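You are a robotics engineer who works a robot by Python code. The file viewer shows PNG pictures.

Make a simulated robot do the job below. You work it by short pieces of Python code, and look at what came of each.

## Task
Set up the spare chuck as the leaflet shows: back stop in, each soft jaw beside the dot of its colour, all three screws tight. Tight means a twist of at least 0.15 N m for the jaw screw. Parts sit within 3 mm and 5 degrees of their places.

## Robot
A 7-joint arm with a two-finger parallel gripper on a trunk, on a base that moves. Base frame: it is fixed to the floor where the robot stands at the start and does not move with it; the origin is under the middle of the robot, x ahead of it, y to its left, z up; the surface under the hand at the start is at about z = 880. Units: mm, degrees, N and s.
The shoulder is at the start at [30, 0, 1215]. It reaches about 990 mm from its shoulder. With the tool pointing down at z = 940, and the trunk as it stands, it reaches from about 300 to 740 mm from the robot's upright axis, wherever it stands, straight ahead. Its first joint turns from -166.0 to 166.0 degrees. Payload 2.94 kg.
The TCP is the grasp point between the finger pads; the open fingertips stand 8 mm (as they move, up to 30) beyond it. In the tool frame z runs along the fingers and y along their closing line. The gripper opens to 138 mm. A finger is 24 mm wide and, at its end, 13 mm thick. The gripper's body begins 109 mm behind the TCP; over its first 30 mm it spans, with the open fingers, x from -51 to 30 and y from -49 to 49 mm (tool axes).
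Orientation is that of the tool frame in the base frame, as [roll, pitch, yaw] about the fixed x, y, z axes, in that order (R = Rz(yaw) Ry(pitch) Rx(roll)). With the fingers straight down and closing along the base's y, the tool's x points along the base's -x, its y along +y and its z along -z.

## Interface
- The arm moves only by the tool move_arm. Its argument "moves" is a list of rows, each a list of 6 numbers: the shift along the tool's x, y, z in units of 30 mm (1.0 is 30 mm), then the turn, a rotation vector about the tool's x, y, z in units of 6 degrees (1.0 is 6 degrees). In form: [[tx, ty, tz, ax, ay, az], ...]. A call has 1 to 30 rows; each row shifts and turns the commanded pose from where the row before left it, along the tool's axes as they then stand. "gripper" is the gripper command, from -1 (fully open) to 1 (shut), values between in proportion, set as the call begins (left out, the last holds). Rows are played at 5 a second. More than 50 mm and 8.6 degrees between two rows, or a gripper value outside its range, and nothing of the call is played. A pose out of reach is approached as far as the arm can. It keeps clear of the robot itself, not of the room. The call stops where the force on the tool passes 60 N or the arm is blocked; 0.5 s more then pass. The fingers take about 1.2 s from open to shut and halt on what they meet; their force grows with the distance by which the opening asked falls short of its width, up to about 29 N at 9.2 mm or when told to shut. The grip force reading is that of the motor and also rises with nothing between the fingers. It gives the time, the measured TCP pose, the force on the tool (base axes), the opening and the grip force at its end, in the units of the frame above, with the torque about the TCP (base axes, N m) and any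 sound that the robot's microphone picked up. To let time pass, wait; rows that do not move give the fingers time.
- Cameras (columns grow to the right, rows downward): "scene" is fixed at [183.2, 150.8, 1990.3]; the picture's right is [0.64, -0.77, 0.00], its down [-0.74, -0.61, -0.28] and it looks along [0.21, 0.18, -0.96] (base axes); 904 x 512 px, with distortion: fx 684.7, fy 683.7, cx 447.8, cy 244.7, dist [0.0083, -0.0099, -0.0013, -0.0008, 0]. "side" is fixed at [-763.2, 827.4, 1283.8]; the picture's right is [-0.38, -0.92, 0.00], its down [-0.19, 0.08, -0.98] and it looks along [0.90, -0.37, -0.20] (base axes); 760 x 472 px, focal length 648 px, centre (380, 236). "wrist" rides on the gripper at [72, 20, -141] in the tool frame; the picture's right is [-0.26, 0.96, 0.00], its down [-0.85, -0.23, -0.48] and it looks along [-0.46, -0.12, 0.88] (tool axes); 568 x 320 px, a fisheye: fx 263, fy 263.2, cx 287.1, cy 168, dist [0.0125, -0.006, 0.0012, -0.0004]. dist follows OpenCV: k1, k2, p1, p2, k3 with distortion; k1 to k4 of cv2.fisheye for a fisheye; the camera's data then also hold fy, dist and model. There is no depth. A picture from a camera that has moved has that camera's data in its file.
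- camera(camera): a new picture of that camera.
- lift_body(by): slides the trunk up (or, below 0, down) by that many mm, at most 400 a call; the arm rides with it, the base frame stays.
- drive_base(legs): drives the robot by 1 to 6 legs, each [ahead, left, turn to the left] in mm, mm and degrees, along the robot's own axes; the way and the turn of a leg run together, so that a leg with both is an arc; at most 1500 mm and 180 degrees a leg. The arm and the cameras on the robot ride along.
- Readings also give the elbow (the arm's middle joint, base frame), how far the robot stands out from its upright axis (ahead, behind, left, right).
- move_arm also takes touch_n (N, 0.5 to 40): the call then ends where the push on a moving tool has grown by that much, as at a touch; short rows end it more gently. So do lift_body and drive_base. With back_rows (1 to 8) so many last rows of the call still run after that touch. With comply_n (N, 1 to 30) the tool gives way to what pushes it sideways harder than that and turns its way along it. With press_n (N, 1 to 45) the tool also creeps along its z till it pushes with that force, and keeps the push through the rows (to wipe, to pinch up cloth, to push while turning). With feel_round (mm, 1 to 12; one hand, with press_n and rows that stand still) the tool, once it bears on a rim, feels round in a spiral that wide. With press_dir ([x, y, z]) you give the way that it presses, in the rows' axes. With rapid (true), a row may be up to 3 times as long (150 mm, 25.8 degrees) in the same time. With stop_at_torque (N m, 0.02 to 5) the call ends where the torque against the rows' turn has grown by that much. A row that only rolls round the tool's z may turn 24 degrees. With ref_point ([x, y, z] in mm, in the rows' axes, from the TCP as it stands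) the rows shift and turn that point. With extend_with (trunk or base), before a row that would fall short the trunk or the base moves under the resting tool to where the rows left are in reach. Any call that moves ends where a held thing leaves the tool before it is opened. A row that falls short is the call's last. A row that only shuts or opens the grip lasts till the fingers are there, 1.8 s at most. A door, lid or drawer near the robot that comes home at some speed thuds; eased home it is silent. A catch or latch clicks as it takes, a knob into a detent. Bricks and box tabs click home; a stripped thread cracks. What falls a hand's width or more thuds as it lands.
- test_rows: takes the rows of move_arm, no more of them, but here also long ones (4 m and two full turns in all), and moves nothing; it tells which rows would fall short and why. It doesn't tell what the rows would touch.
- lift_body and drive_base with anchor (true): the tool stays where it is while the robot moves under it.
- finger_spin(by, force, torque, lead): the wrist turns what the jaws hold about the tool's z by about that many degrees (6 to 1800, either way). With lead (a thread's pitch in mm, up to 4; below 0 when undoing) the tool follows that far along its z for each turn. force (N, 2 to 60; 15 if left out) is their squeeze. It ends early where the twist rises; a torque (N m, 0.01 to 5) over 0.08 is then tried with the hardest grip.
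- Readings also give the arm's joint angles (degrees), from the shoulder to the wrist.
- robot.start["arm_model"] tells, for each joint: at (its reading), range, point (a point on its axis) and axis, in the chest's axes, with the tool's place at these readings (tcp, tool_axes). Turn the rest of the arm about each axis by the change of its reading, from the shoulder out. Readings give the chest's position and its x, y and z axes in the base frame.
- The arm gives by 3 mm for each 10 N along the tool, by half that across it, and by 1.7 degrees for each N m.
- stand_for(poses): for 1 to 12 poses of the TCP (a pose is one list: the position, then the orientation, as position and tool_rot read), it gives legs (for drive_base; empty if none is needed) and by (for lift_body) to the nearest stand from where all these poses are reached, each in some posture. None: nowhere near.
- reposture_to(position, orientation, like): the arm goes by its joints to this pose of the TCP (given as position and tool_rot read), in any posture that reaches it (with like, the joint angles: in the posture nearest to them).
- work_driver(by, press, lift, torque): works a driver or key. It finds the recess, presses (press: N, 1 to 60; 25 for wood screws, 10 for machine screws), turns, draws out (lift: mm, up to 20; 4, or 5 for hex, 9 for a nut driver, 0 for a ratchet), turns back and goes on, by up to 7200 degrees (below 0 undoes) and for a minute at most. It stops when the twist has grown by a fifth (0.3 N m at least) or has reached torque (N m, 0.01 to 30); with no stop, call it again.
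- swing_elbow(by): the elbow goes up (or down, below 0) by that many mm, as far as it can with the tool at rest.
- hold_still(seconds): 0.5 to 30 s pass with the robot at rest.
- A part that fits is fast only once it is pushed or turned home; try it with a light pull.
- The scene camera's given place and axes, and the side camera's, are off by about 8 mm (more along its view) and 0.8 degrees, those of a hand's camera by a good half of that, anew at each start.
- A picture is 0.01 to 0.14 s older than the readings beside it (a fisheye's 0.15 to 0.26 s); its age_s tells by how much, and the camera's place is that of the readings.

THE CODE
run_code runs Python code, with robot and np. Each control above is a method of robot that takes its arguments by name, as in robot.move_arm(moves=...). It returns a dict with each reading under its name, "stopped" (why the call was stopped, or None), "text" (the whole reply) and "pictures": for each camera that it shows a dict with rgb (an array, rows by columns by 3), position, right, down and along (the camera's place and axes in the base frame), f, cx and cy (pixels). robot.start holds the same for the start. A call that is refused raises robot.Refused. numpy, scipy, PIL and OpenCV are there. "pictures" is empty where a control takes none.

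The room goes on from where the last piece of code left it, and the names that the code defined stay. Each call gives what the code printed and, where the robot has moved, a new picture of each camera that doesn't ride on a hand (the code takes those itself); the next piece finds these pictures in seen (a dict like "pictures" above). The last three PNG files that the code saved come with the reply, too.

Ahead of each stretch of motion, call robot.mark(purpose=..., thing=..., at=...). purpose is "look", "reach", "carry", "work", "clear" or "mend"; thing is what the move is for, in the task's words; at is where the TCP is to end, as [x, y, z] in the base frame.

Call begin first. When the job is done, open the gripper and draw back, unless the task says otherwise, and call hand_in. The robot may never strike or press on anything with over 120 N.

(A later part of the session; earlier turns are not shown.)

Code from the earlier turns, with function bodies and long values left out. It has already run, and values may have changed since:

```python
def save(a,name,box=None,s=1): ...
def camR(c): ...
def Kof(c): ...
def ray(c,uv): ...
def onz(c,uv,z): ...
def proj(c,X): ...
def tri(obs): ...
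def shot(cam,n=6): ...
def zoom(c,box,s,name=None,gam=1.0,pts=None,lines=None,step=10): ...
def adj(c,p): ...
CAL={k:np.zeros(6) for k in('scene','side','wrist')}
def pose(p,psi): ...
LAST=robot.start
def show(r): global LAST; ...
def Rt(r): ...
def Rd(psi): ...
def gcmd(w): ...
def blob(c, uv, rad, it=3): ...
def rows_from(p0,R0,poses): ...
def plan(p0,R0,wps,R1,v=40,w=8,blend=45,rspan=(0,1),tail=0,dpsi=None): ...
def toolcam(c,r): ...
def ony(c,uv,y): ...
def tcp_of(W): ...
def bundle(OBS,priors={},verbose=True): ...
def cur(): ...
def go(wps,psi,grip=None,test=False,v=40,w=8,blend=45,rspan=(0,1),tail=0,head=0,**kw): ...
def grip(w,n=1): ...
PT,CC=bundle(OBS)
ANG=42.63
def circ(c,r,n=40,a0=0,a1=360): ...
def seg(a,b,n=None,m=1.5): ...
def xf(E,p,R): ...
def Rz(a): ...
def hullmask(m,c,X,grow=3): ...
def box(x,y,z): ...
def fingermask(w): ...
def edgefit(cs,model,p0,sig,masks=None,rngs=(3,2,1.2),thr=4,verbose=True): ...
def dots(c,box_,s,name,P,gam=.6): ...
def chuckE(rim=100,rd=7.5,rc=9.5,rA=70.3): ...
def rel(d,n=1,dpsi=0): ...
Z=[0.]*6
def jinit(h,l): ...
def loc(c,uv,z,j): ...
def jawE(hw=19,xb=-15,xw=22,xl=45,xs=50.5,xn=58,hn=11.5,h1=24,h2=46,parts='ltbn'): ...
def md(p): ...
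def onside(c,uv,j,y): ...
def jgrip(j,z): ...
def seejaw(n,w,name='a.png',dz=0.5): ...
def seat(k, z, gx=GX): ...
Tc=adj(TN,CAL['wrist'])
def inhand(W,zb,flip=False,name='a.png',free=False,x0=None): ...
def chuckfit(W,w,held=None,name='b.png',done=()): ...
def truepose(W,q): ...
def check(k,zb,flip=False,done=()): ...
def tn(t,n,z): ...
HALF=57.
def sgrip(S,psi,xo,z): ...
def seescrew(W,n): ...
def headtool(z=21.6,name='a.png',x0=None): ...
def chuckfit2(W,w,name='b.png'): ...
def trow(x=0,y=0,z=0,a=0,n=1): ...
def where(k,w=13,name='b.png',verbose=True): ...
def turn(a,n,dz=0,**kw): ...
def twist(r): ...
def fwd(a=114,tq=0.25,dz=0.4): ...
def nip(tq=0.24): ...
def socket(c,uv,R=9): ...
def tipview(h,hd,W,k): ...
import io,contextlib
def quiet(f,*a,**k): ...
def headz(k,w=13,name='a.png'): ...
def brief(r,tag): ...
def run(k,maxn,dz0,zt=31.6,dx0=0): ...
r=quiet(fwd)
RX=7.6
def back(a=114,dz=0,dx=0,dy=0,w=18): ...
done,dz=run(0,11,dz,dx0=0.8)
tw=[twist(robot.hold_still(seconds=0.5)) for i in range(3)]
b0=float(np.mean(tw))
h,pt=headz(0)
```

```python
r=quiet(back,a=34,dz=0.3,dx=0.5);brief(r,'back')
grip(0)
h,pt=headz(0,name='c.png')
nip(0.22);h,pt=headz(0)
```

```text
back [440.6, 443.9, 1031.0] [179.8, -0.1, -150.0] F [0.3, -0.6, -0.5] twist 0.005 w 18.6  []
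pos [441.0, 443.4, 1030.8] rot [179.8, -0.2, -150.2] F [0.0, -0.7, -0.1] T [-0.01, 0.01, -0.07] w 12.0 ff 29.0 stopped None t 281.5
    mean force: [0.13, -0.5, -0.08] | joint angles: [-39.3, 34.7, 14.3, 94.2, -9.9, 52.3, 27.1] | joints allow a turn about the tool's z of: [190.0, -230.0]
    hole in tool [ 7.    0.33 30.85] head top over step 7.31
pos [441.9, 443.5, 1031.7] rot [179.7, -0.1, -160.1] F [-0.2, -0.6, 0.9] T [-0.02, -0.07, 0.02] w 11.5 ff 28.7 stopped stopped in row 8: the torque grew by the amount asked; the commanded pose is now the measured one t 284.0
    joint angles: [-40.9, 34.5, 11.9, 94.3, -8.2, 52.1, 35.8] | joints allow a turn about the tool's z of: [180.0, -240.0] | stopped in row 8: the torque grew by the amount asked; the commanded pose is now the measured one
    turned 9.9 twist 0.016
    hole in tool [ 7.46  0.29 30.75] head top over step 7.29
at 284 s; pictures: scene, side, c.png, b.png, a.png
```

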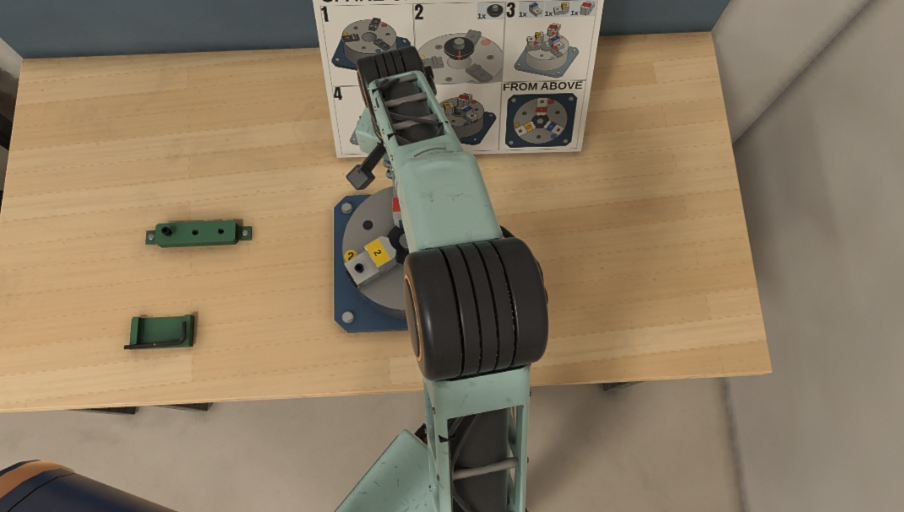

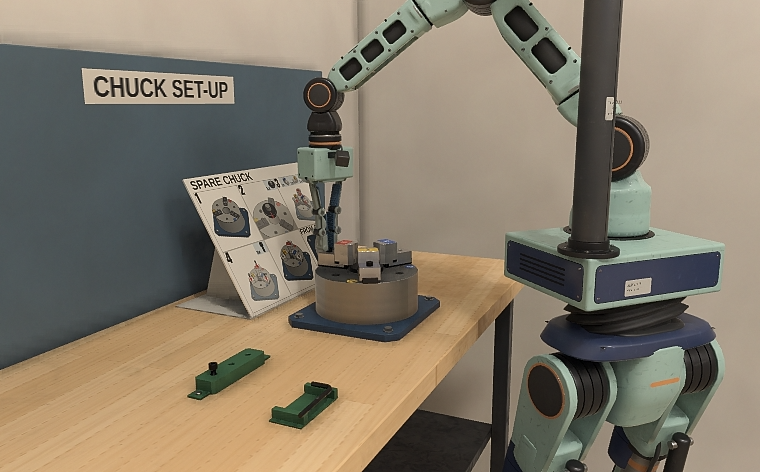

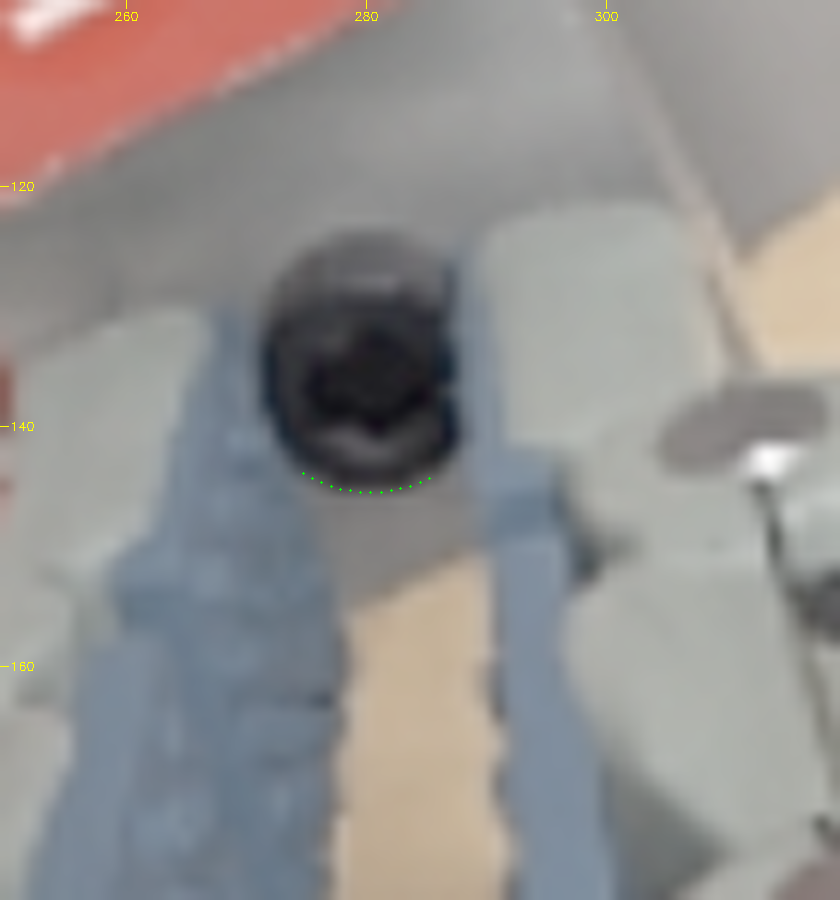

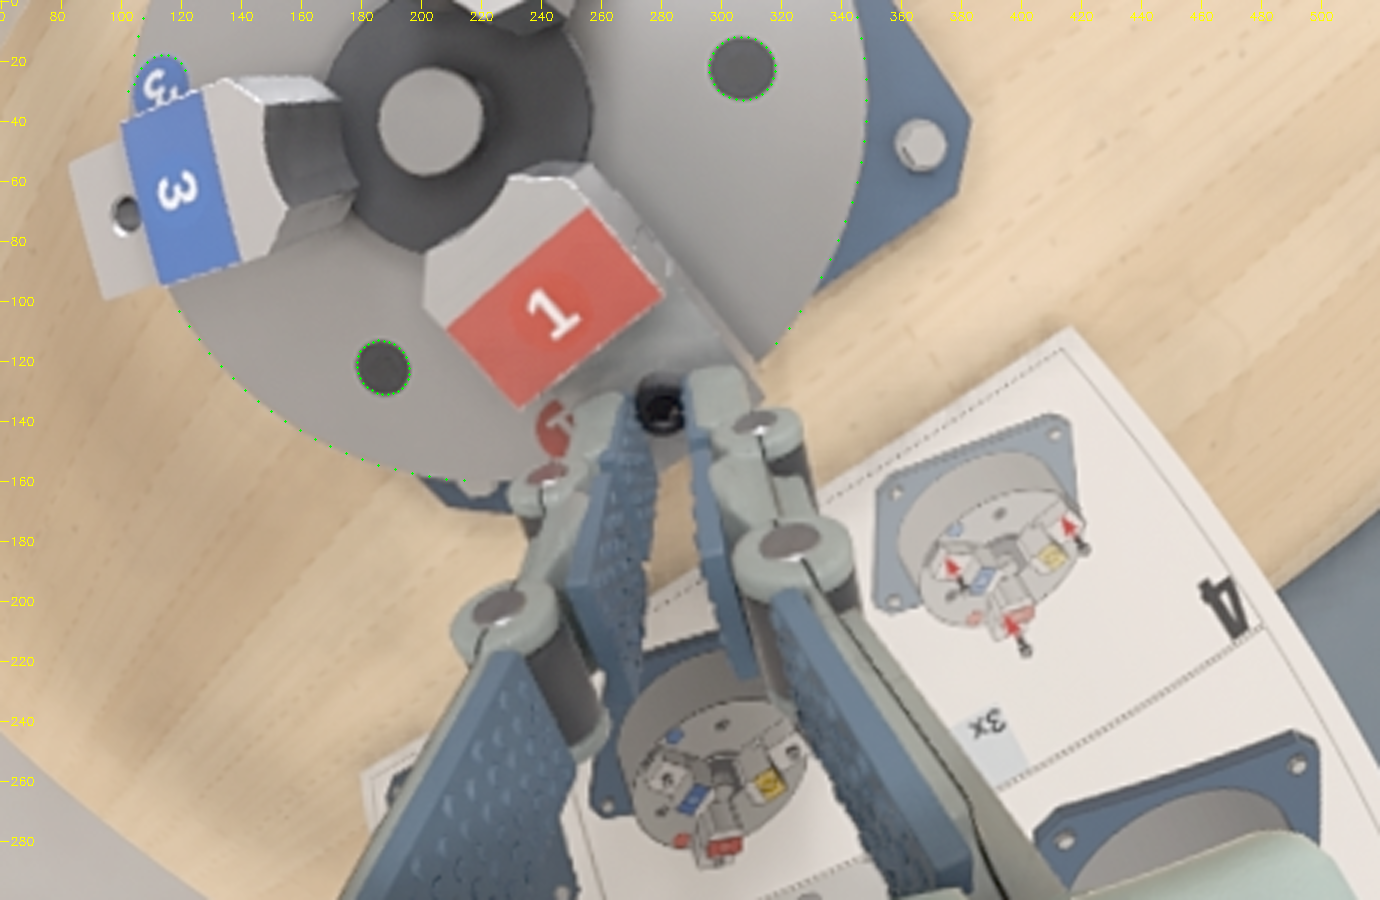

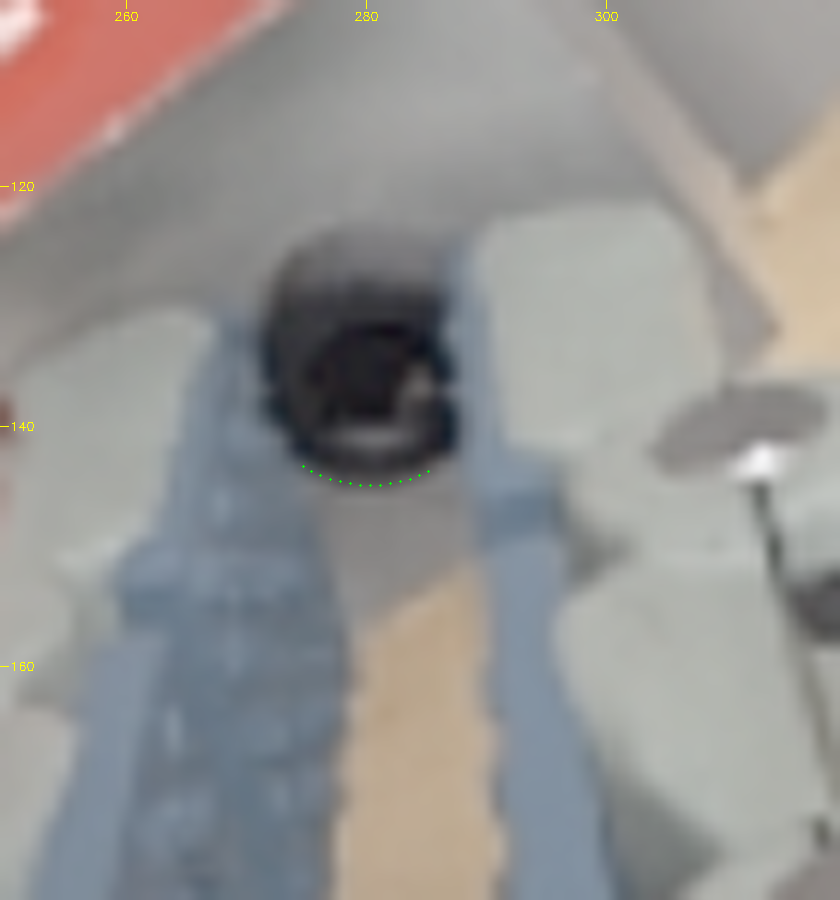

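```python
nip(0.22);h,pt=headz(0)
```

```text
pos [442.0, 443.4, 1031.8] rot [179.9, -0.1, -161.5] F [0.2, -0.2, -0.3] T [-0.03, -0.01, 0.07] w 12.0 ff 28.2 stopped stopped in row 3: the torque grew by the amount asked; the commanded pose is now the measured one t 285.0
    joint angles: [-41.1, 34.5, 11.6, 94.3, -8.0, 52.1, 36.9] | joints allow a turn about the tool's z of: [180.0, -240.0] | stopped in row 3: the torque grew by the amount asked; the commanded pose is now the measured one
    turned 1.4 twist 0.068
    hole in tool [ 7.5   0.26 30.75] head top over step 7.1
at 285 s; pictures: scene, side, b.png, a.png
```

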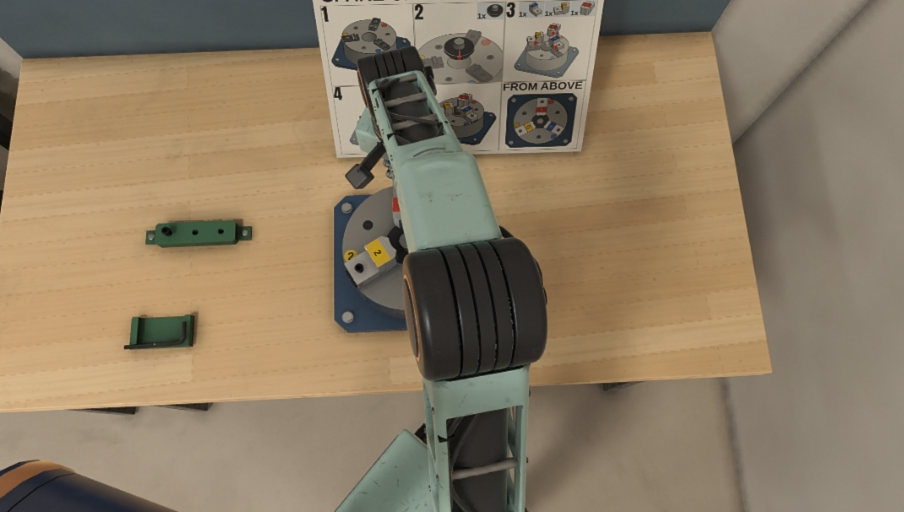

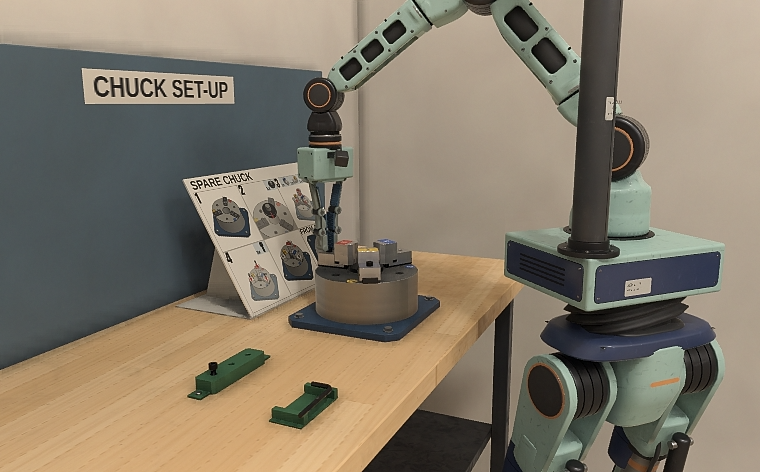

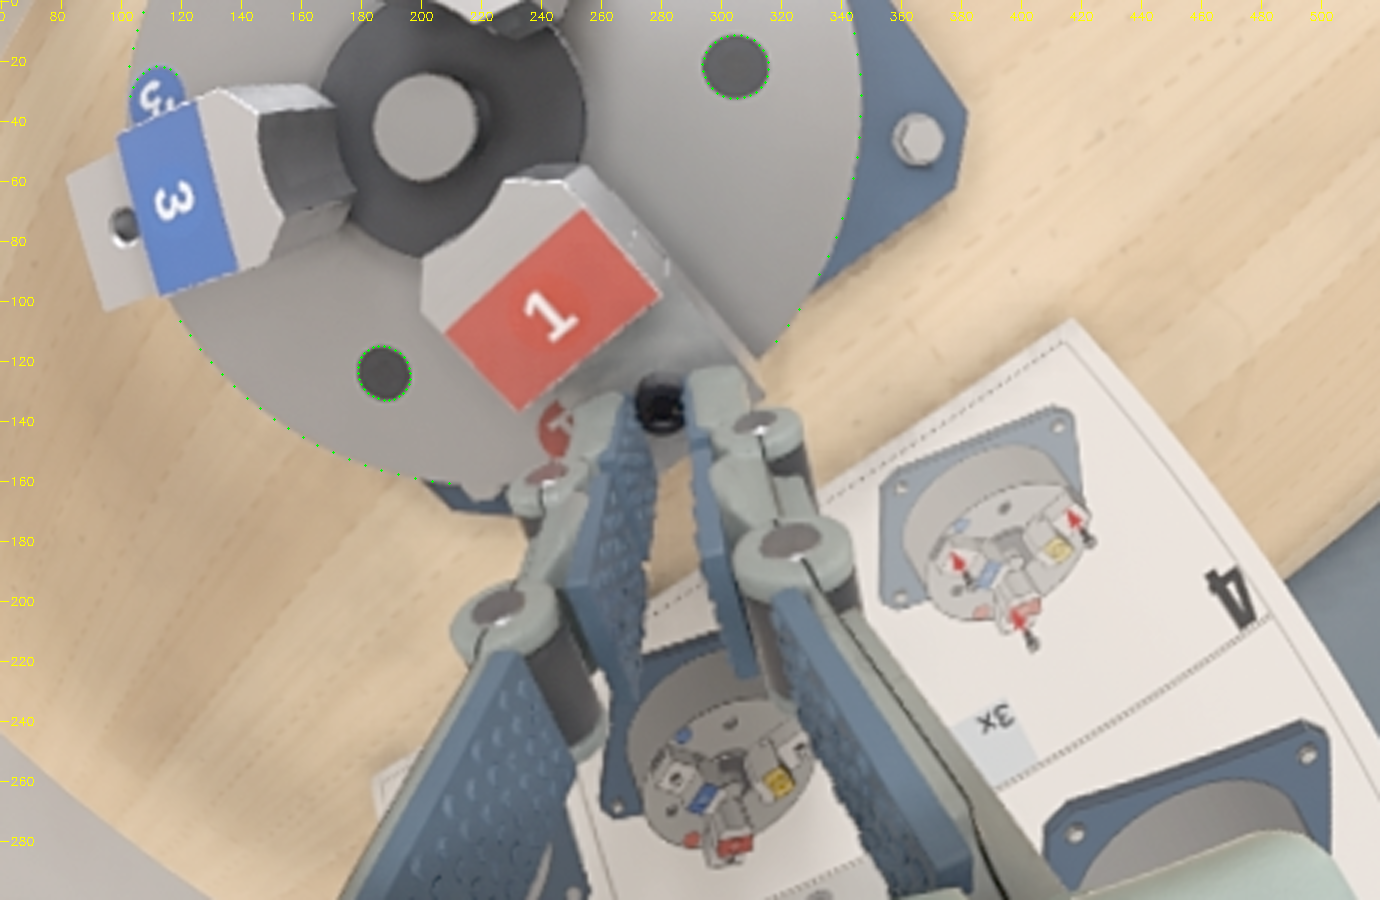

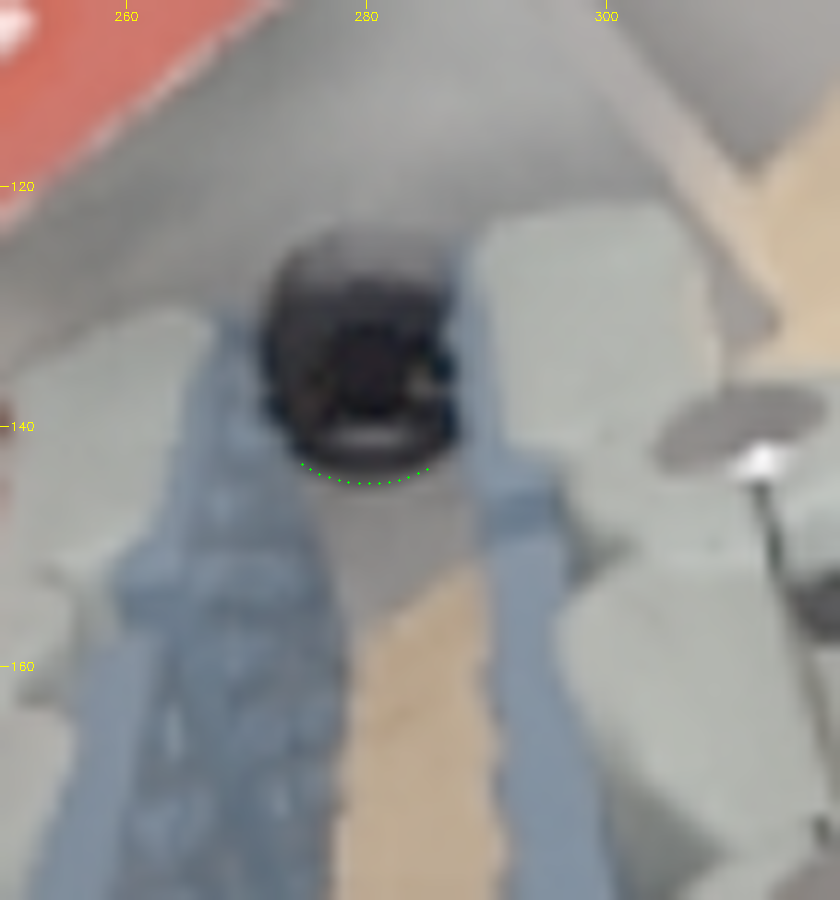

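```python
robot.mark(purpose='clear',thing='second jaw screw',at=[pt[0],pt[1],1075])
grip(26)
psi=270.;xo=RX=-7.4
g=sgrip(PT['s1'],psi,xo,938)+[1.3,0,0]
robot.mark(purpose='reach',thing='third jaw screw',at=g.tolist())
p=cur()[0]
wp=[(p[0],p[1],1085),(g[0]+30,g[1]-30,1025),(g[0],g[1],995),(g[0],g[1],965)]
go(wp,psi,test=True,rspan=(.09,.95))
go(wp,psi,rspan=(.09,.95),tail=1)
W=adj(shot('wrist',6),CAL['wrist'])
u=socket(W,proj(W,PT['s1']),6);S=onz(W,u,916.4);print(S,PT['s1'])
assert np.linalg.norm(S-PT['s1'])<4
g=sgrip(S,psi,xo,938)
go([g],psi,v=15)
W15=adj(shot('wrist',6),CAL['wrist']);u=socket(W15,proj(Tc,[xo,0,22]),7);hd=onz(Tc,u,21.4);print(u,hd)
zoom(W15,(235,100,335,190),10,'a.png',.45,pts=[u])
D=shot('side',6);zoom(D,(180,310,270,400),10,'b.png',0.5)
```

```text
pos [442.0, 443.4, 1031.7] rot [179.8, -0.1, -161.4] F [1.4, 0.4, -0.2] T [-0.01, 0.02, 0.02] w 26.1 ff 0.2 stopped None t 285.5
    mean force: [0.14, 0.12, -0.09] | joint angles: [-41.1, 34.5, 11.6, 94.2, -8.0, 52.1, 36.9] | joints allow a turn about the tool's z of: [180.0, -240.0]
15 every row is in reach
pos [151.5, 706.3, 964.4] rot [-179.9, 0.1, -89.7] F [-0.3, -0.7, 0.1] T [-0.04, 0.0, -0.03] w 26.1 ff 0.0 stopped None t 289.0
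    joint angles: [-75.0, 64.0, 25.5, 53.4, -24.9, 67.0, 6.6] | joints allow a turn about the tool's z of: [180.0, -190.0]
    cam-tcp [149.18 705.77 965.42] err [-2.69 -1.55  0.42] rot err [ 0.08 -0.07  0.23]
[153.99 714.12 916.4 ] [150.37 714.72 916.4 ]
pos [154.5, 708.1, 936.9] rot [-179.9, 0.0, -90.0] F [-1.0, -0.3, 0.5] T [0.03, 0.0, -0.01] w 26.1 ff 0.0 stopped None t 289.8
    joint angles: [-74.9, 66.9, 24.8, 52.2, -25.2, 65.2, 6.3] | joints allow a turn about the tool's z of: [190.0, -190.0]
    cam-tcp [155.81 707.94 938.82] err [1.63 1.22 0.82] rot err [-0.03  0.13 -0.26]
[287.55 154.44] [-5.92  1.89 21.4 ]
at 290 s; pictures: scene, side, a.png, b.png
```

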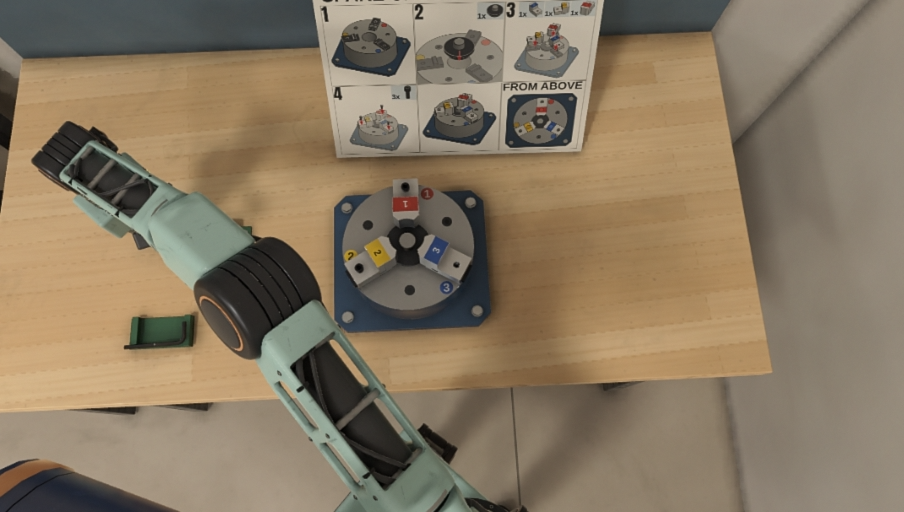

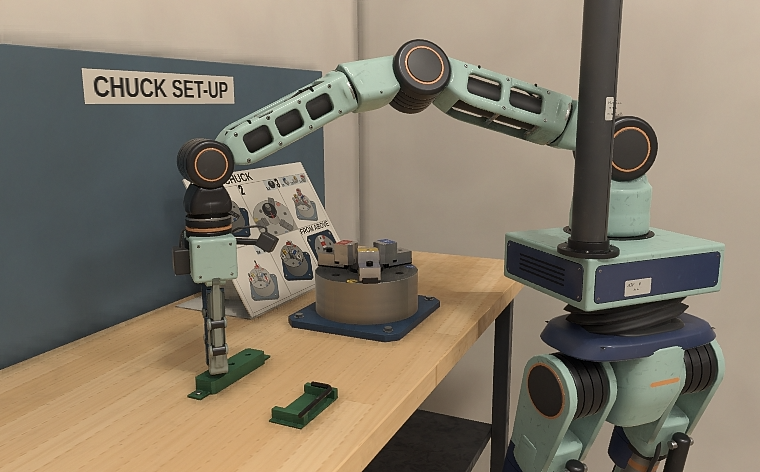

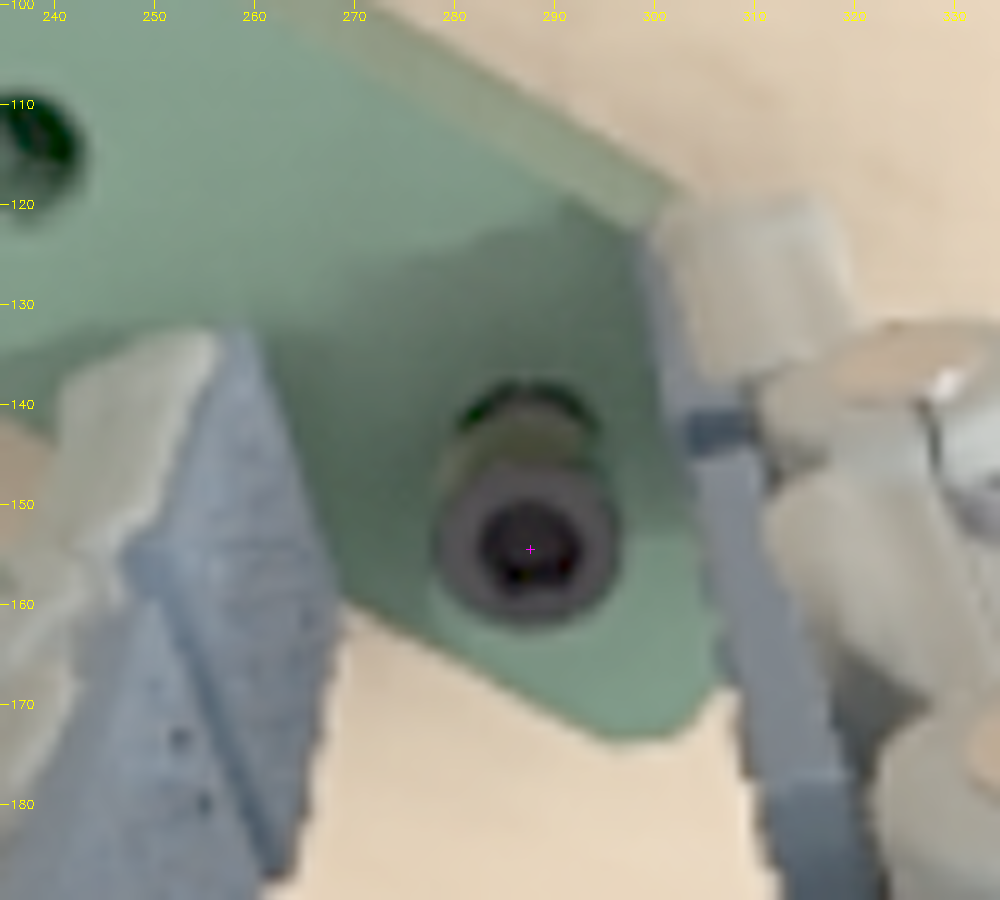

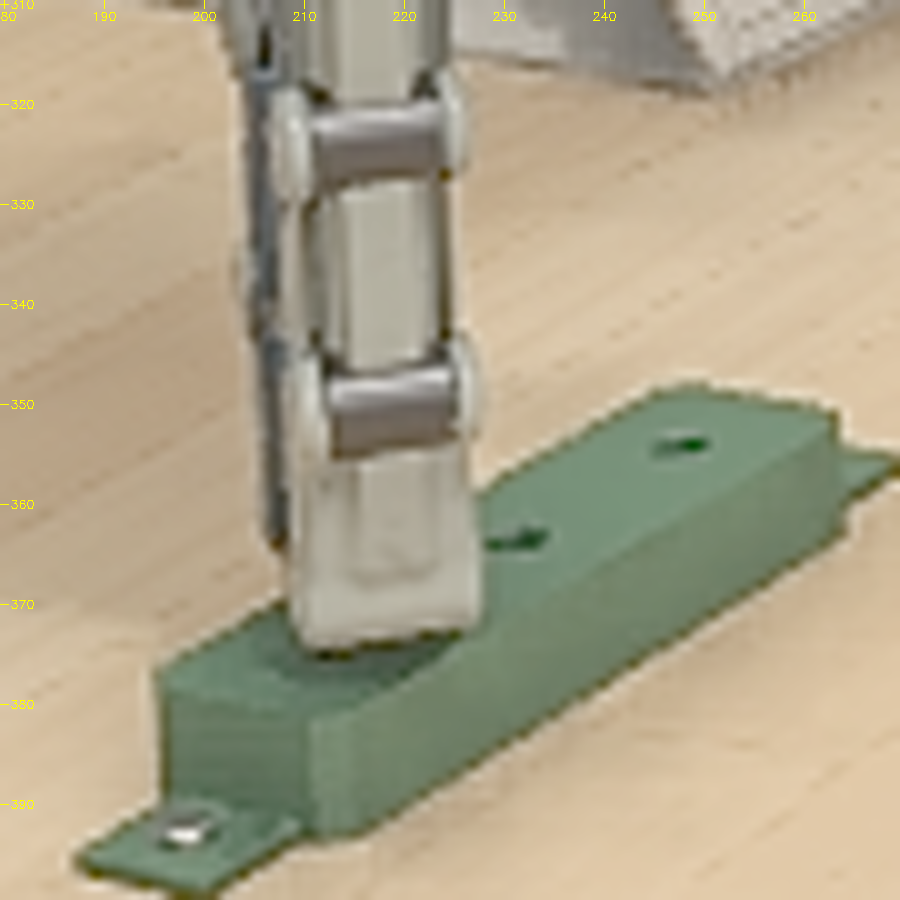

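```python
show(robot.move_arm(moves=trow(1.3,1.5,0)))
W15=adj(shot('wrist',4),CAL['wrist']);u=socket(W15,proj(Tc,[xo,0,22]),7);hd=onz(Tc,u,21.4);print(u,hd)
assert abs(hd[0]-xo)<1.8 and abs(hd[1])<1.6
grip(0)
assert 9<LAST['gripper_width']<15
hole=seat(2,1000.4,0);psi=ANG+240+HALF
s=sgrip(hole,psi,hd[0],1033)+[1.5,0,0]
robot.mark(purpose='carry',thing='third jaw screw',at=s.tolist())
p=cur()[0]
wp=[(p[0],p[1],1020),(275,500,1094),(s[0],s[1],1094),(s[0],s[1],1062)]
go(wp,psi,test=True,rspan=(.1,.93))
go(wp,psi,rspan=(.1,.93),tail=1)
h,pt,Rtt,W=where(2)
tipview(h,hd,W,2)
```

```text
pos [154.1, 706.9, 936.6] rot [-179.9, 0.1, -90.0] F [0.5, 0.3, 0.1] T [0.0, 0.05, 0.01] w 26.1 ff 0.0 stopped None t 290.5
    joint angles: [-74.9, 66.4, 24.8, 53.1, -25.2, 64.8, 6.6] | joints allow a turn about the tool's z of: [190.0, -190.0]
[285.68 157.34] [-7.7   0.11 21.4 ]
pos [154.1, 706.9, 936.6] rot [-179.9, 0.1, -90.0] F [0.4, 1.0, -0.5] T [-0.01, -0.03, -0.01] w 12.8 ff 28.5 stopped None t 291.2
    mean force: [-0.25, -0.1, 0.03] | joint angles: [-74.9, 66.4, 24.8, 53.1, -25.2, 64.8, 6.6] | joints allow a turn about the tool's z of: [190.0, -190.0]
17 every row is in reach
pos [400.7, 302.9, 1061.1] rot [-179.9, -0.1, -20.2] F [-0.1, 0.3, -0.2] T [-0.02, 0.02, 0.01] w 12.8 ff 29.0 stopped None t 295.0
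    joint angles: [-0.9, 19.5, 46.4, 120.2, -19.4, 47.5, -101.2] | joints allow a turn about the tool's z of: [300.0, -110.0]
    cam-tcp [ 399.3   301.85 1062.56] err [-0.66 -0.45  0.56] rot err [-0.14 -0.31  0.17]
fit [ 2.73 -1.22 -0.56  0.22] n 94 inl 91 mad 0.18
true tcp [ 396.26  302.98 1063.12] rot [179.98  -0.34 -20.42] hole in tool [-5.77  0.05 62.69]
side predicted tip [399.96 244.31] hole [399.76 249.52]
at 295 s; pictures: scene, side, b.png, a.png, c.png
```

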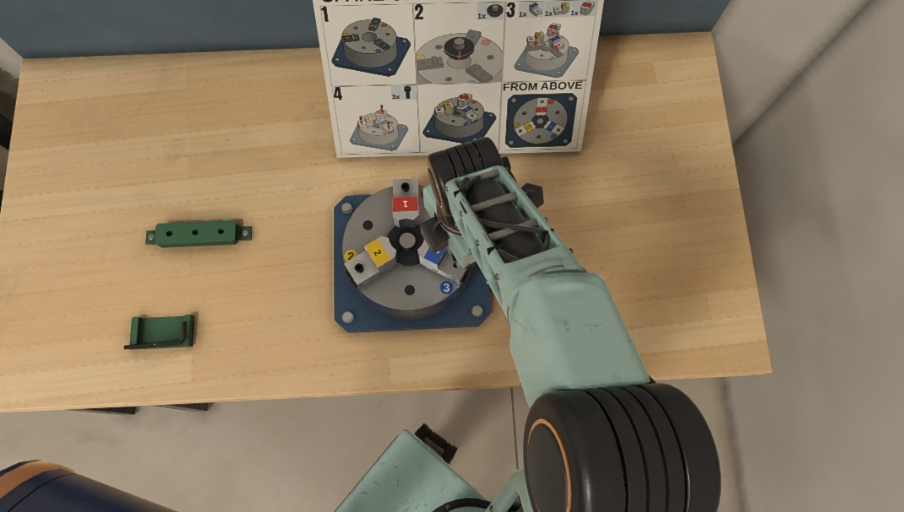

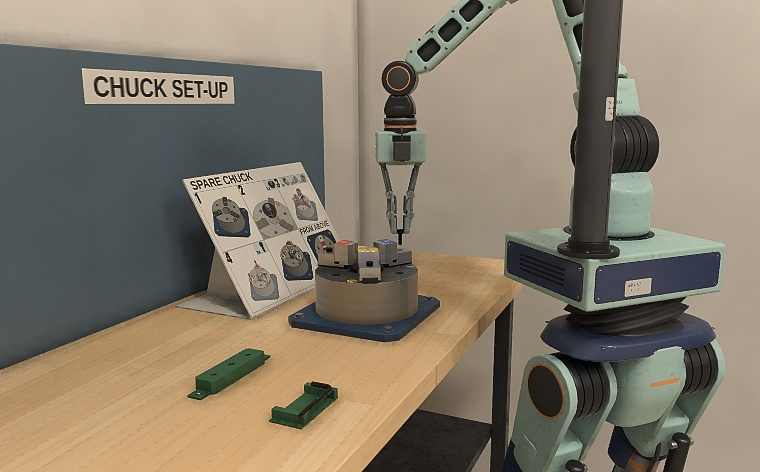

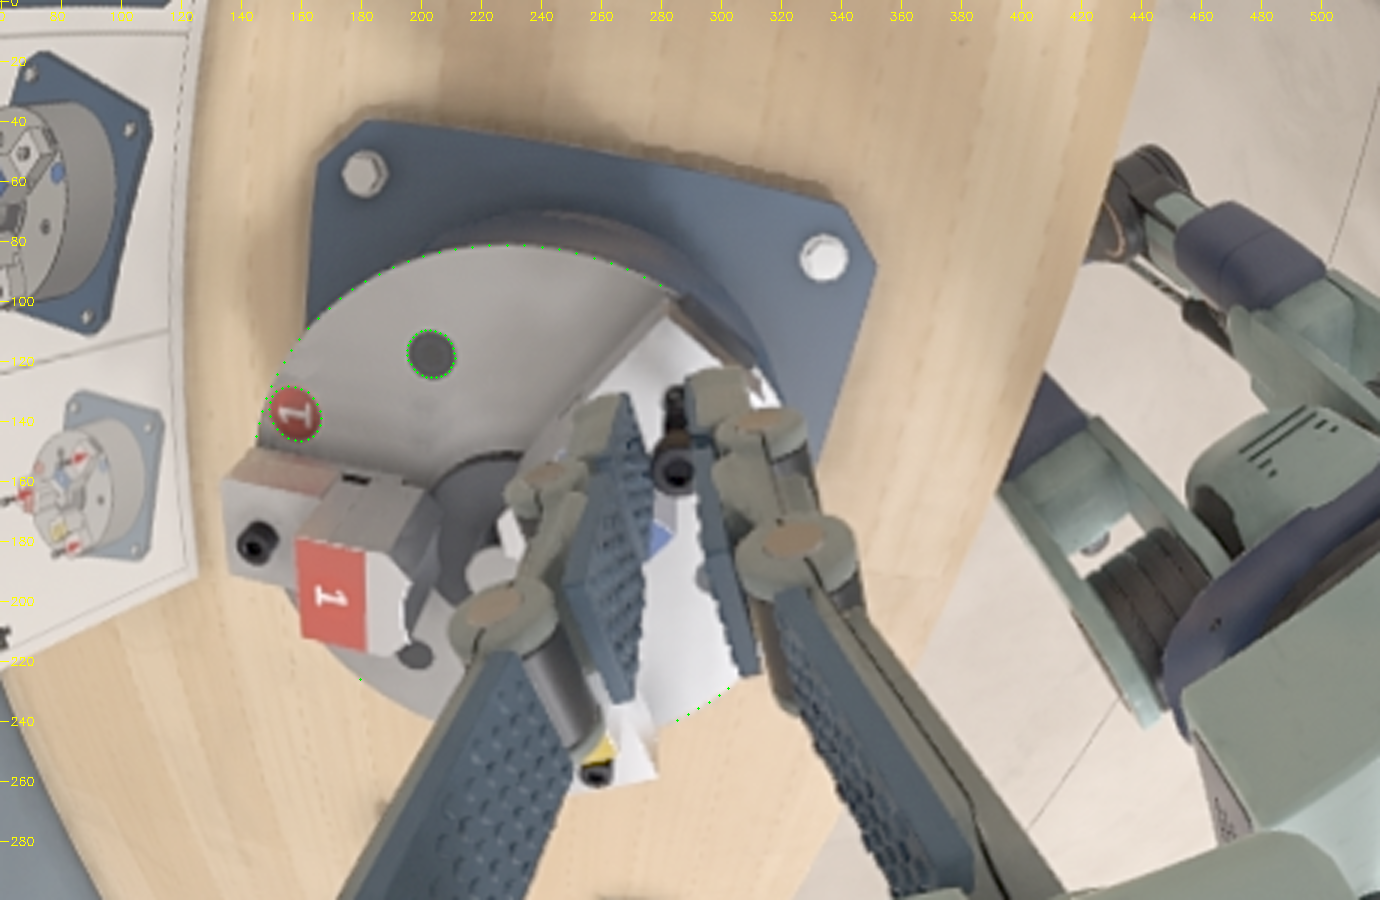

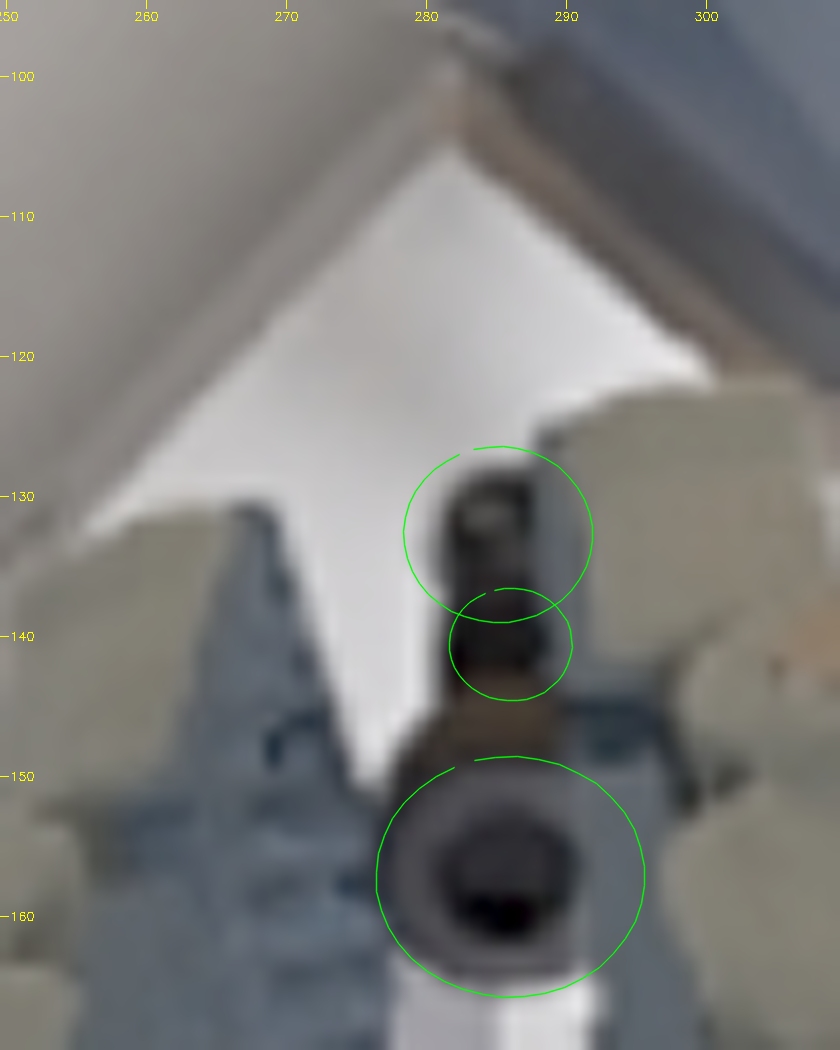

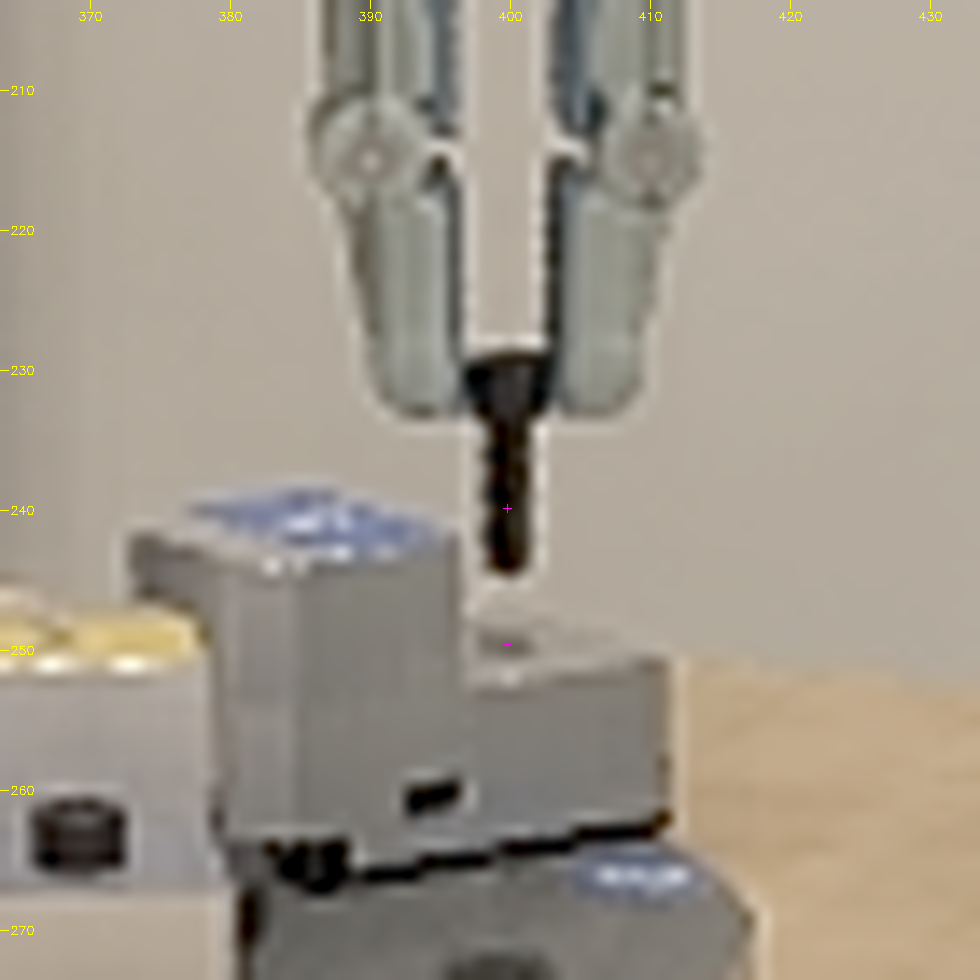

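```python
r=show(robot.move_arm(moves=trow(1.4,0,4)+trow(0,0,21,n=6),touch_n=4))
h,pt,Rtt,W=where(2)
if not r['stopped']:
    show(robot.move_arm(moves=[Z]*6,press_n=5))
    h,pt,Rtt,W=where(2)
tipview(h,hd,W,2);h,pt=headz(2)
```

```text
pos [400.1, 300.8, 1037.2] rot [-179.9, -0.1, -20.3] F [-0.6, 0.8, 0.4] T [0.02, 0.02, 0.0] w 12.8 ff 29.1 stopped None t 296.9
    joint angles: [-2.7, 22.4, 44.2, 121.5, -22.6, 44.2, -98.7] | joints allow a turn about the tool's z of: [350.0, -110.0]
fit [ 2.03 -0.87  1.34  0.13] n 99 inl 94 mad 0.2
true tcp [ 398.17  301.85 1036.75] rot [-179.95   -0.26  -20.37] hole in tool [-7.75 -0.28 36.32]
pos [399.6, 302.8, 1032.5] rot [-179.8, 0.0, -20.3] F [-1.1, 1.5, 5.3] T [0.08, 0.11, -0.04] w 12.8 ff 28.8 stopped None t 298.3
    mean force: [-1.42, 1.58, 2.18] | joint angles: [-3.2, 23.0, 43.9, 121.6, -23.2, 43.5, -98.2] | joints allow a turn about the tool's z of: [350.0, -110.0]
fit [3.74 0.15 0.87 0.24] n 96 inl 93 mad 0.19
true tcp [ 397.1   302.67 1032.05] rot [-179.8    -0.2   -20.48] hole in tool [-6.4   0.2  31.63]
side predicted tip [399.79 259.26] hole [399.76 249.52]
    hole in tool [-6.39  0.18 31.67] head top over step 12.94
at 298 s; pictures: scene, side, c.png, b.png, a.png
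```

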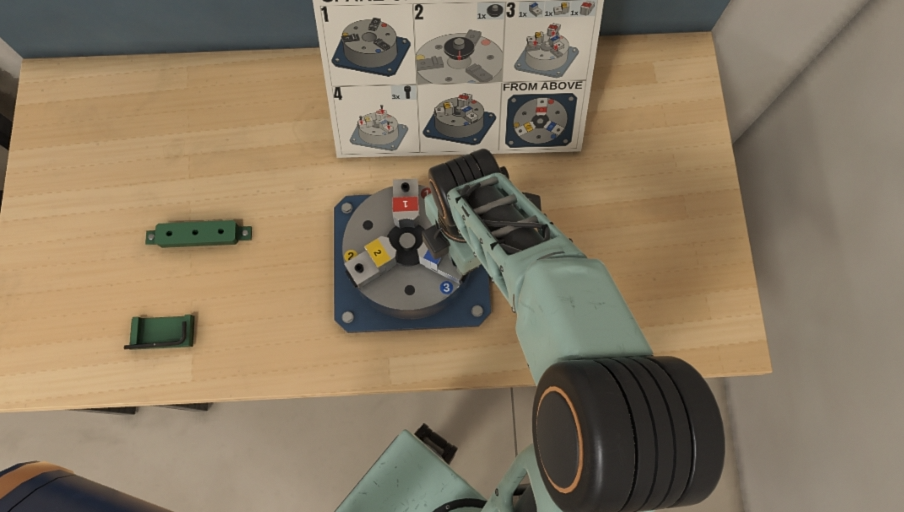

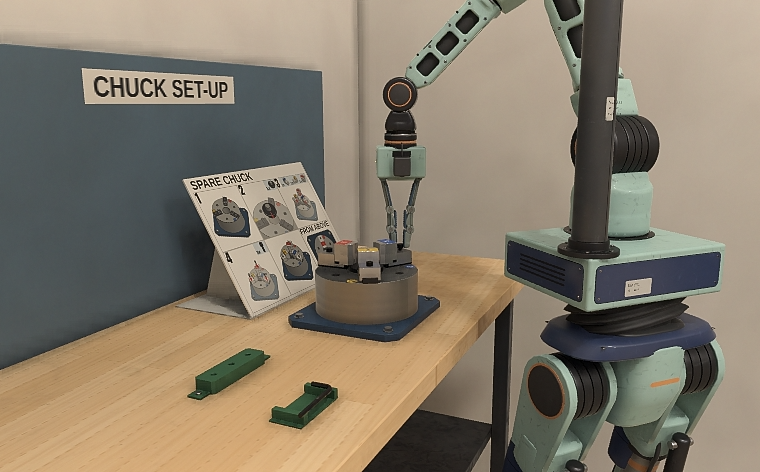

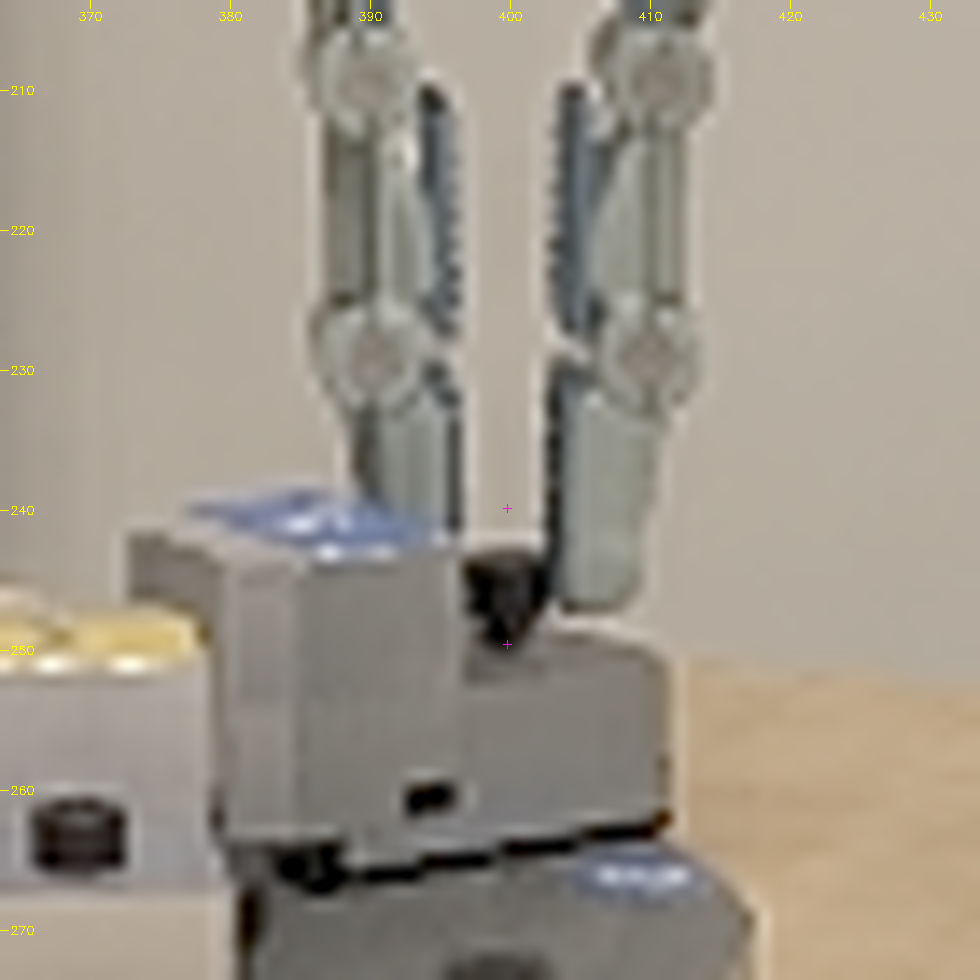

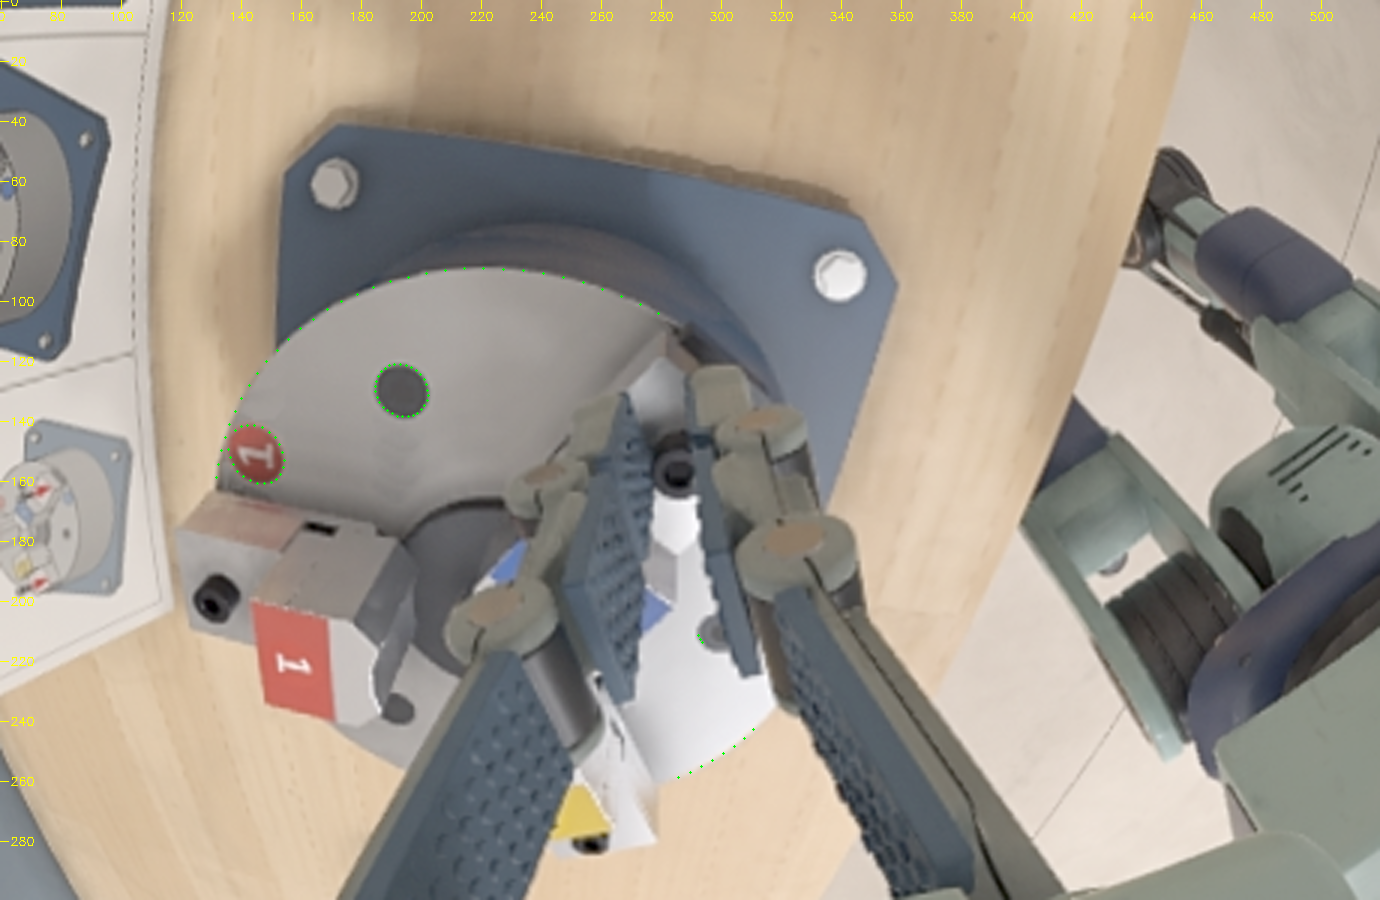

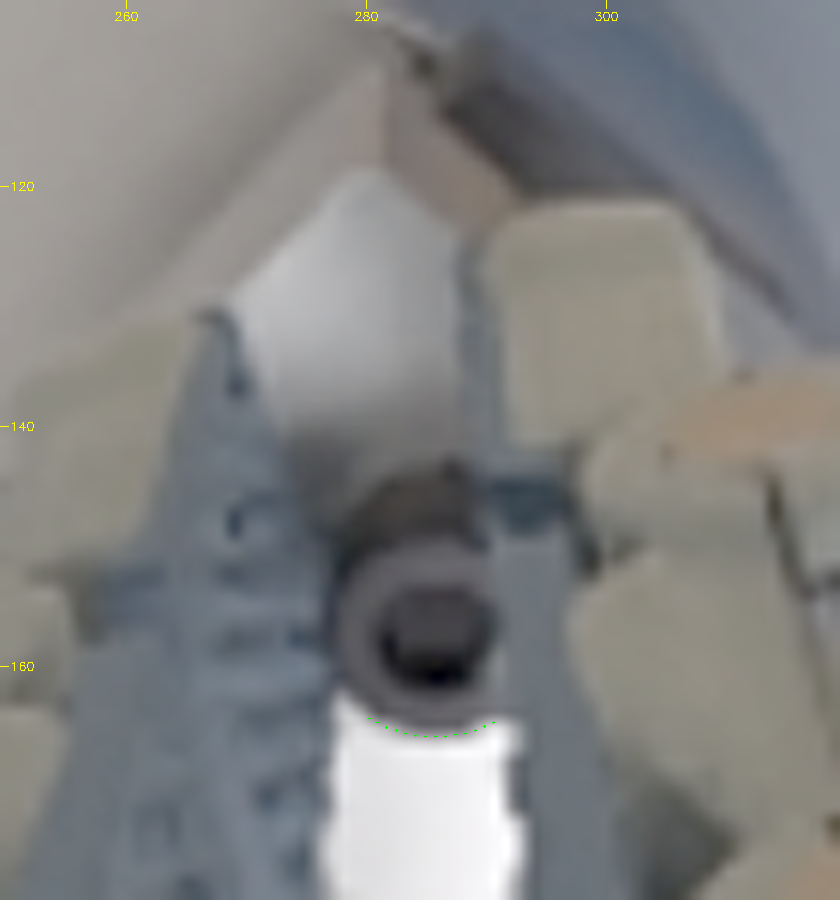

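```python
robot.mark(purpose='work',thing='third jaw screw',at=pt.round(1).tolist())
RX=-6.8
r=quiet(fwd,dz=0.2);brief(r,'fwd ');h,pt=headz(2)
assert not r['stopped']
RX=-7.4
done,dz=run(2,3,-1.6,dx0=0.6)
D=shot('side',6);zoom(D,(365,205,435,275),14,'c.png',0.6)
```

```text
fwd  [387.6, 299.9, 1032.4] [179.9, -0.1, -133.7] F [-4.4, 2.7, 2.8] twist 0.026 w 12.8  []
    hole in tool [-6.77  0.53 31.71] head top over step 12.28
back [402.4, 301.8, 1032.7] [-179.9, 0.0, -20.1] F [0.7, -0.2, -0.8] twist 0.02 w 18.0  []
fwd  [386.4, 296.8, 1032.3] [179.6, -0.6, -134.2] F [-7.7, -0.4, 0.5] twist -0.039 w 12.8  []
    hole in tool [-9.55  0.79 31.11] head top over step 10.82
HALT fwd
at 309 s; pictures: scene, side, b.png, a.png, c.png
```

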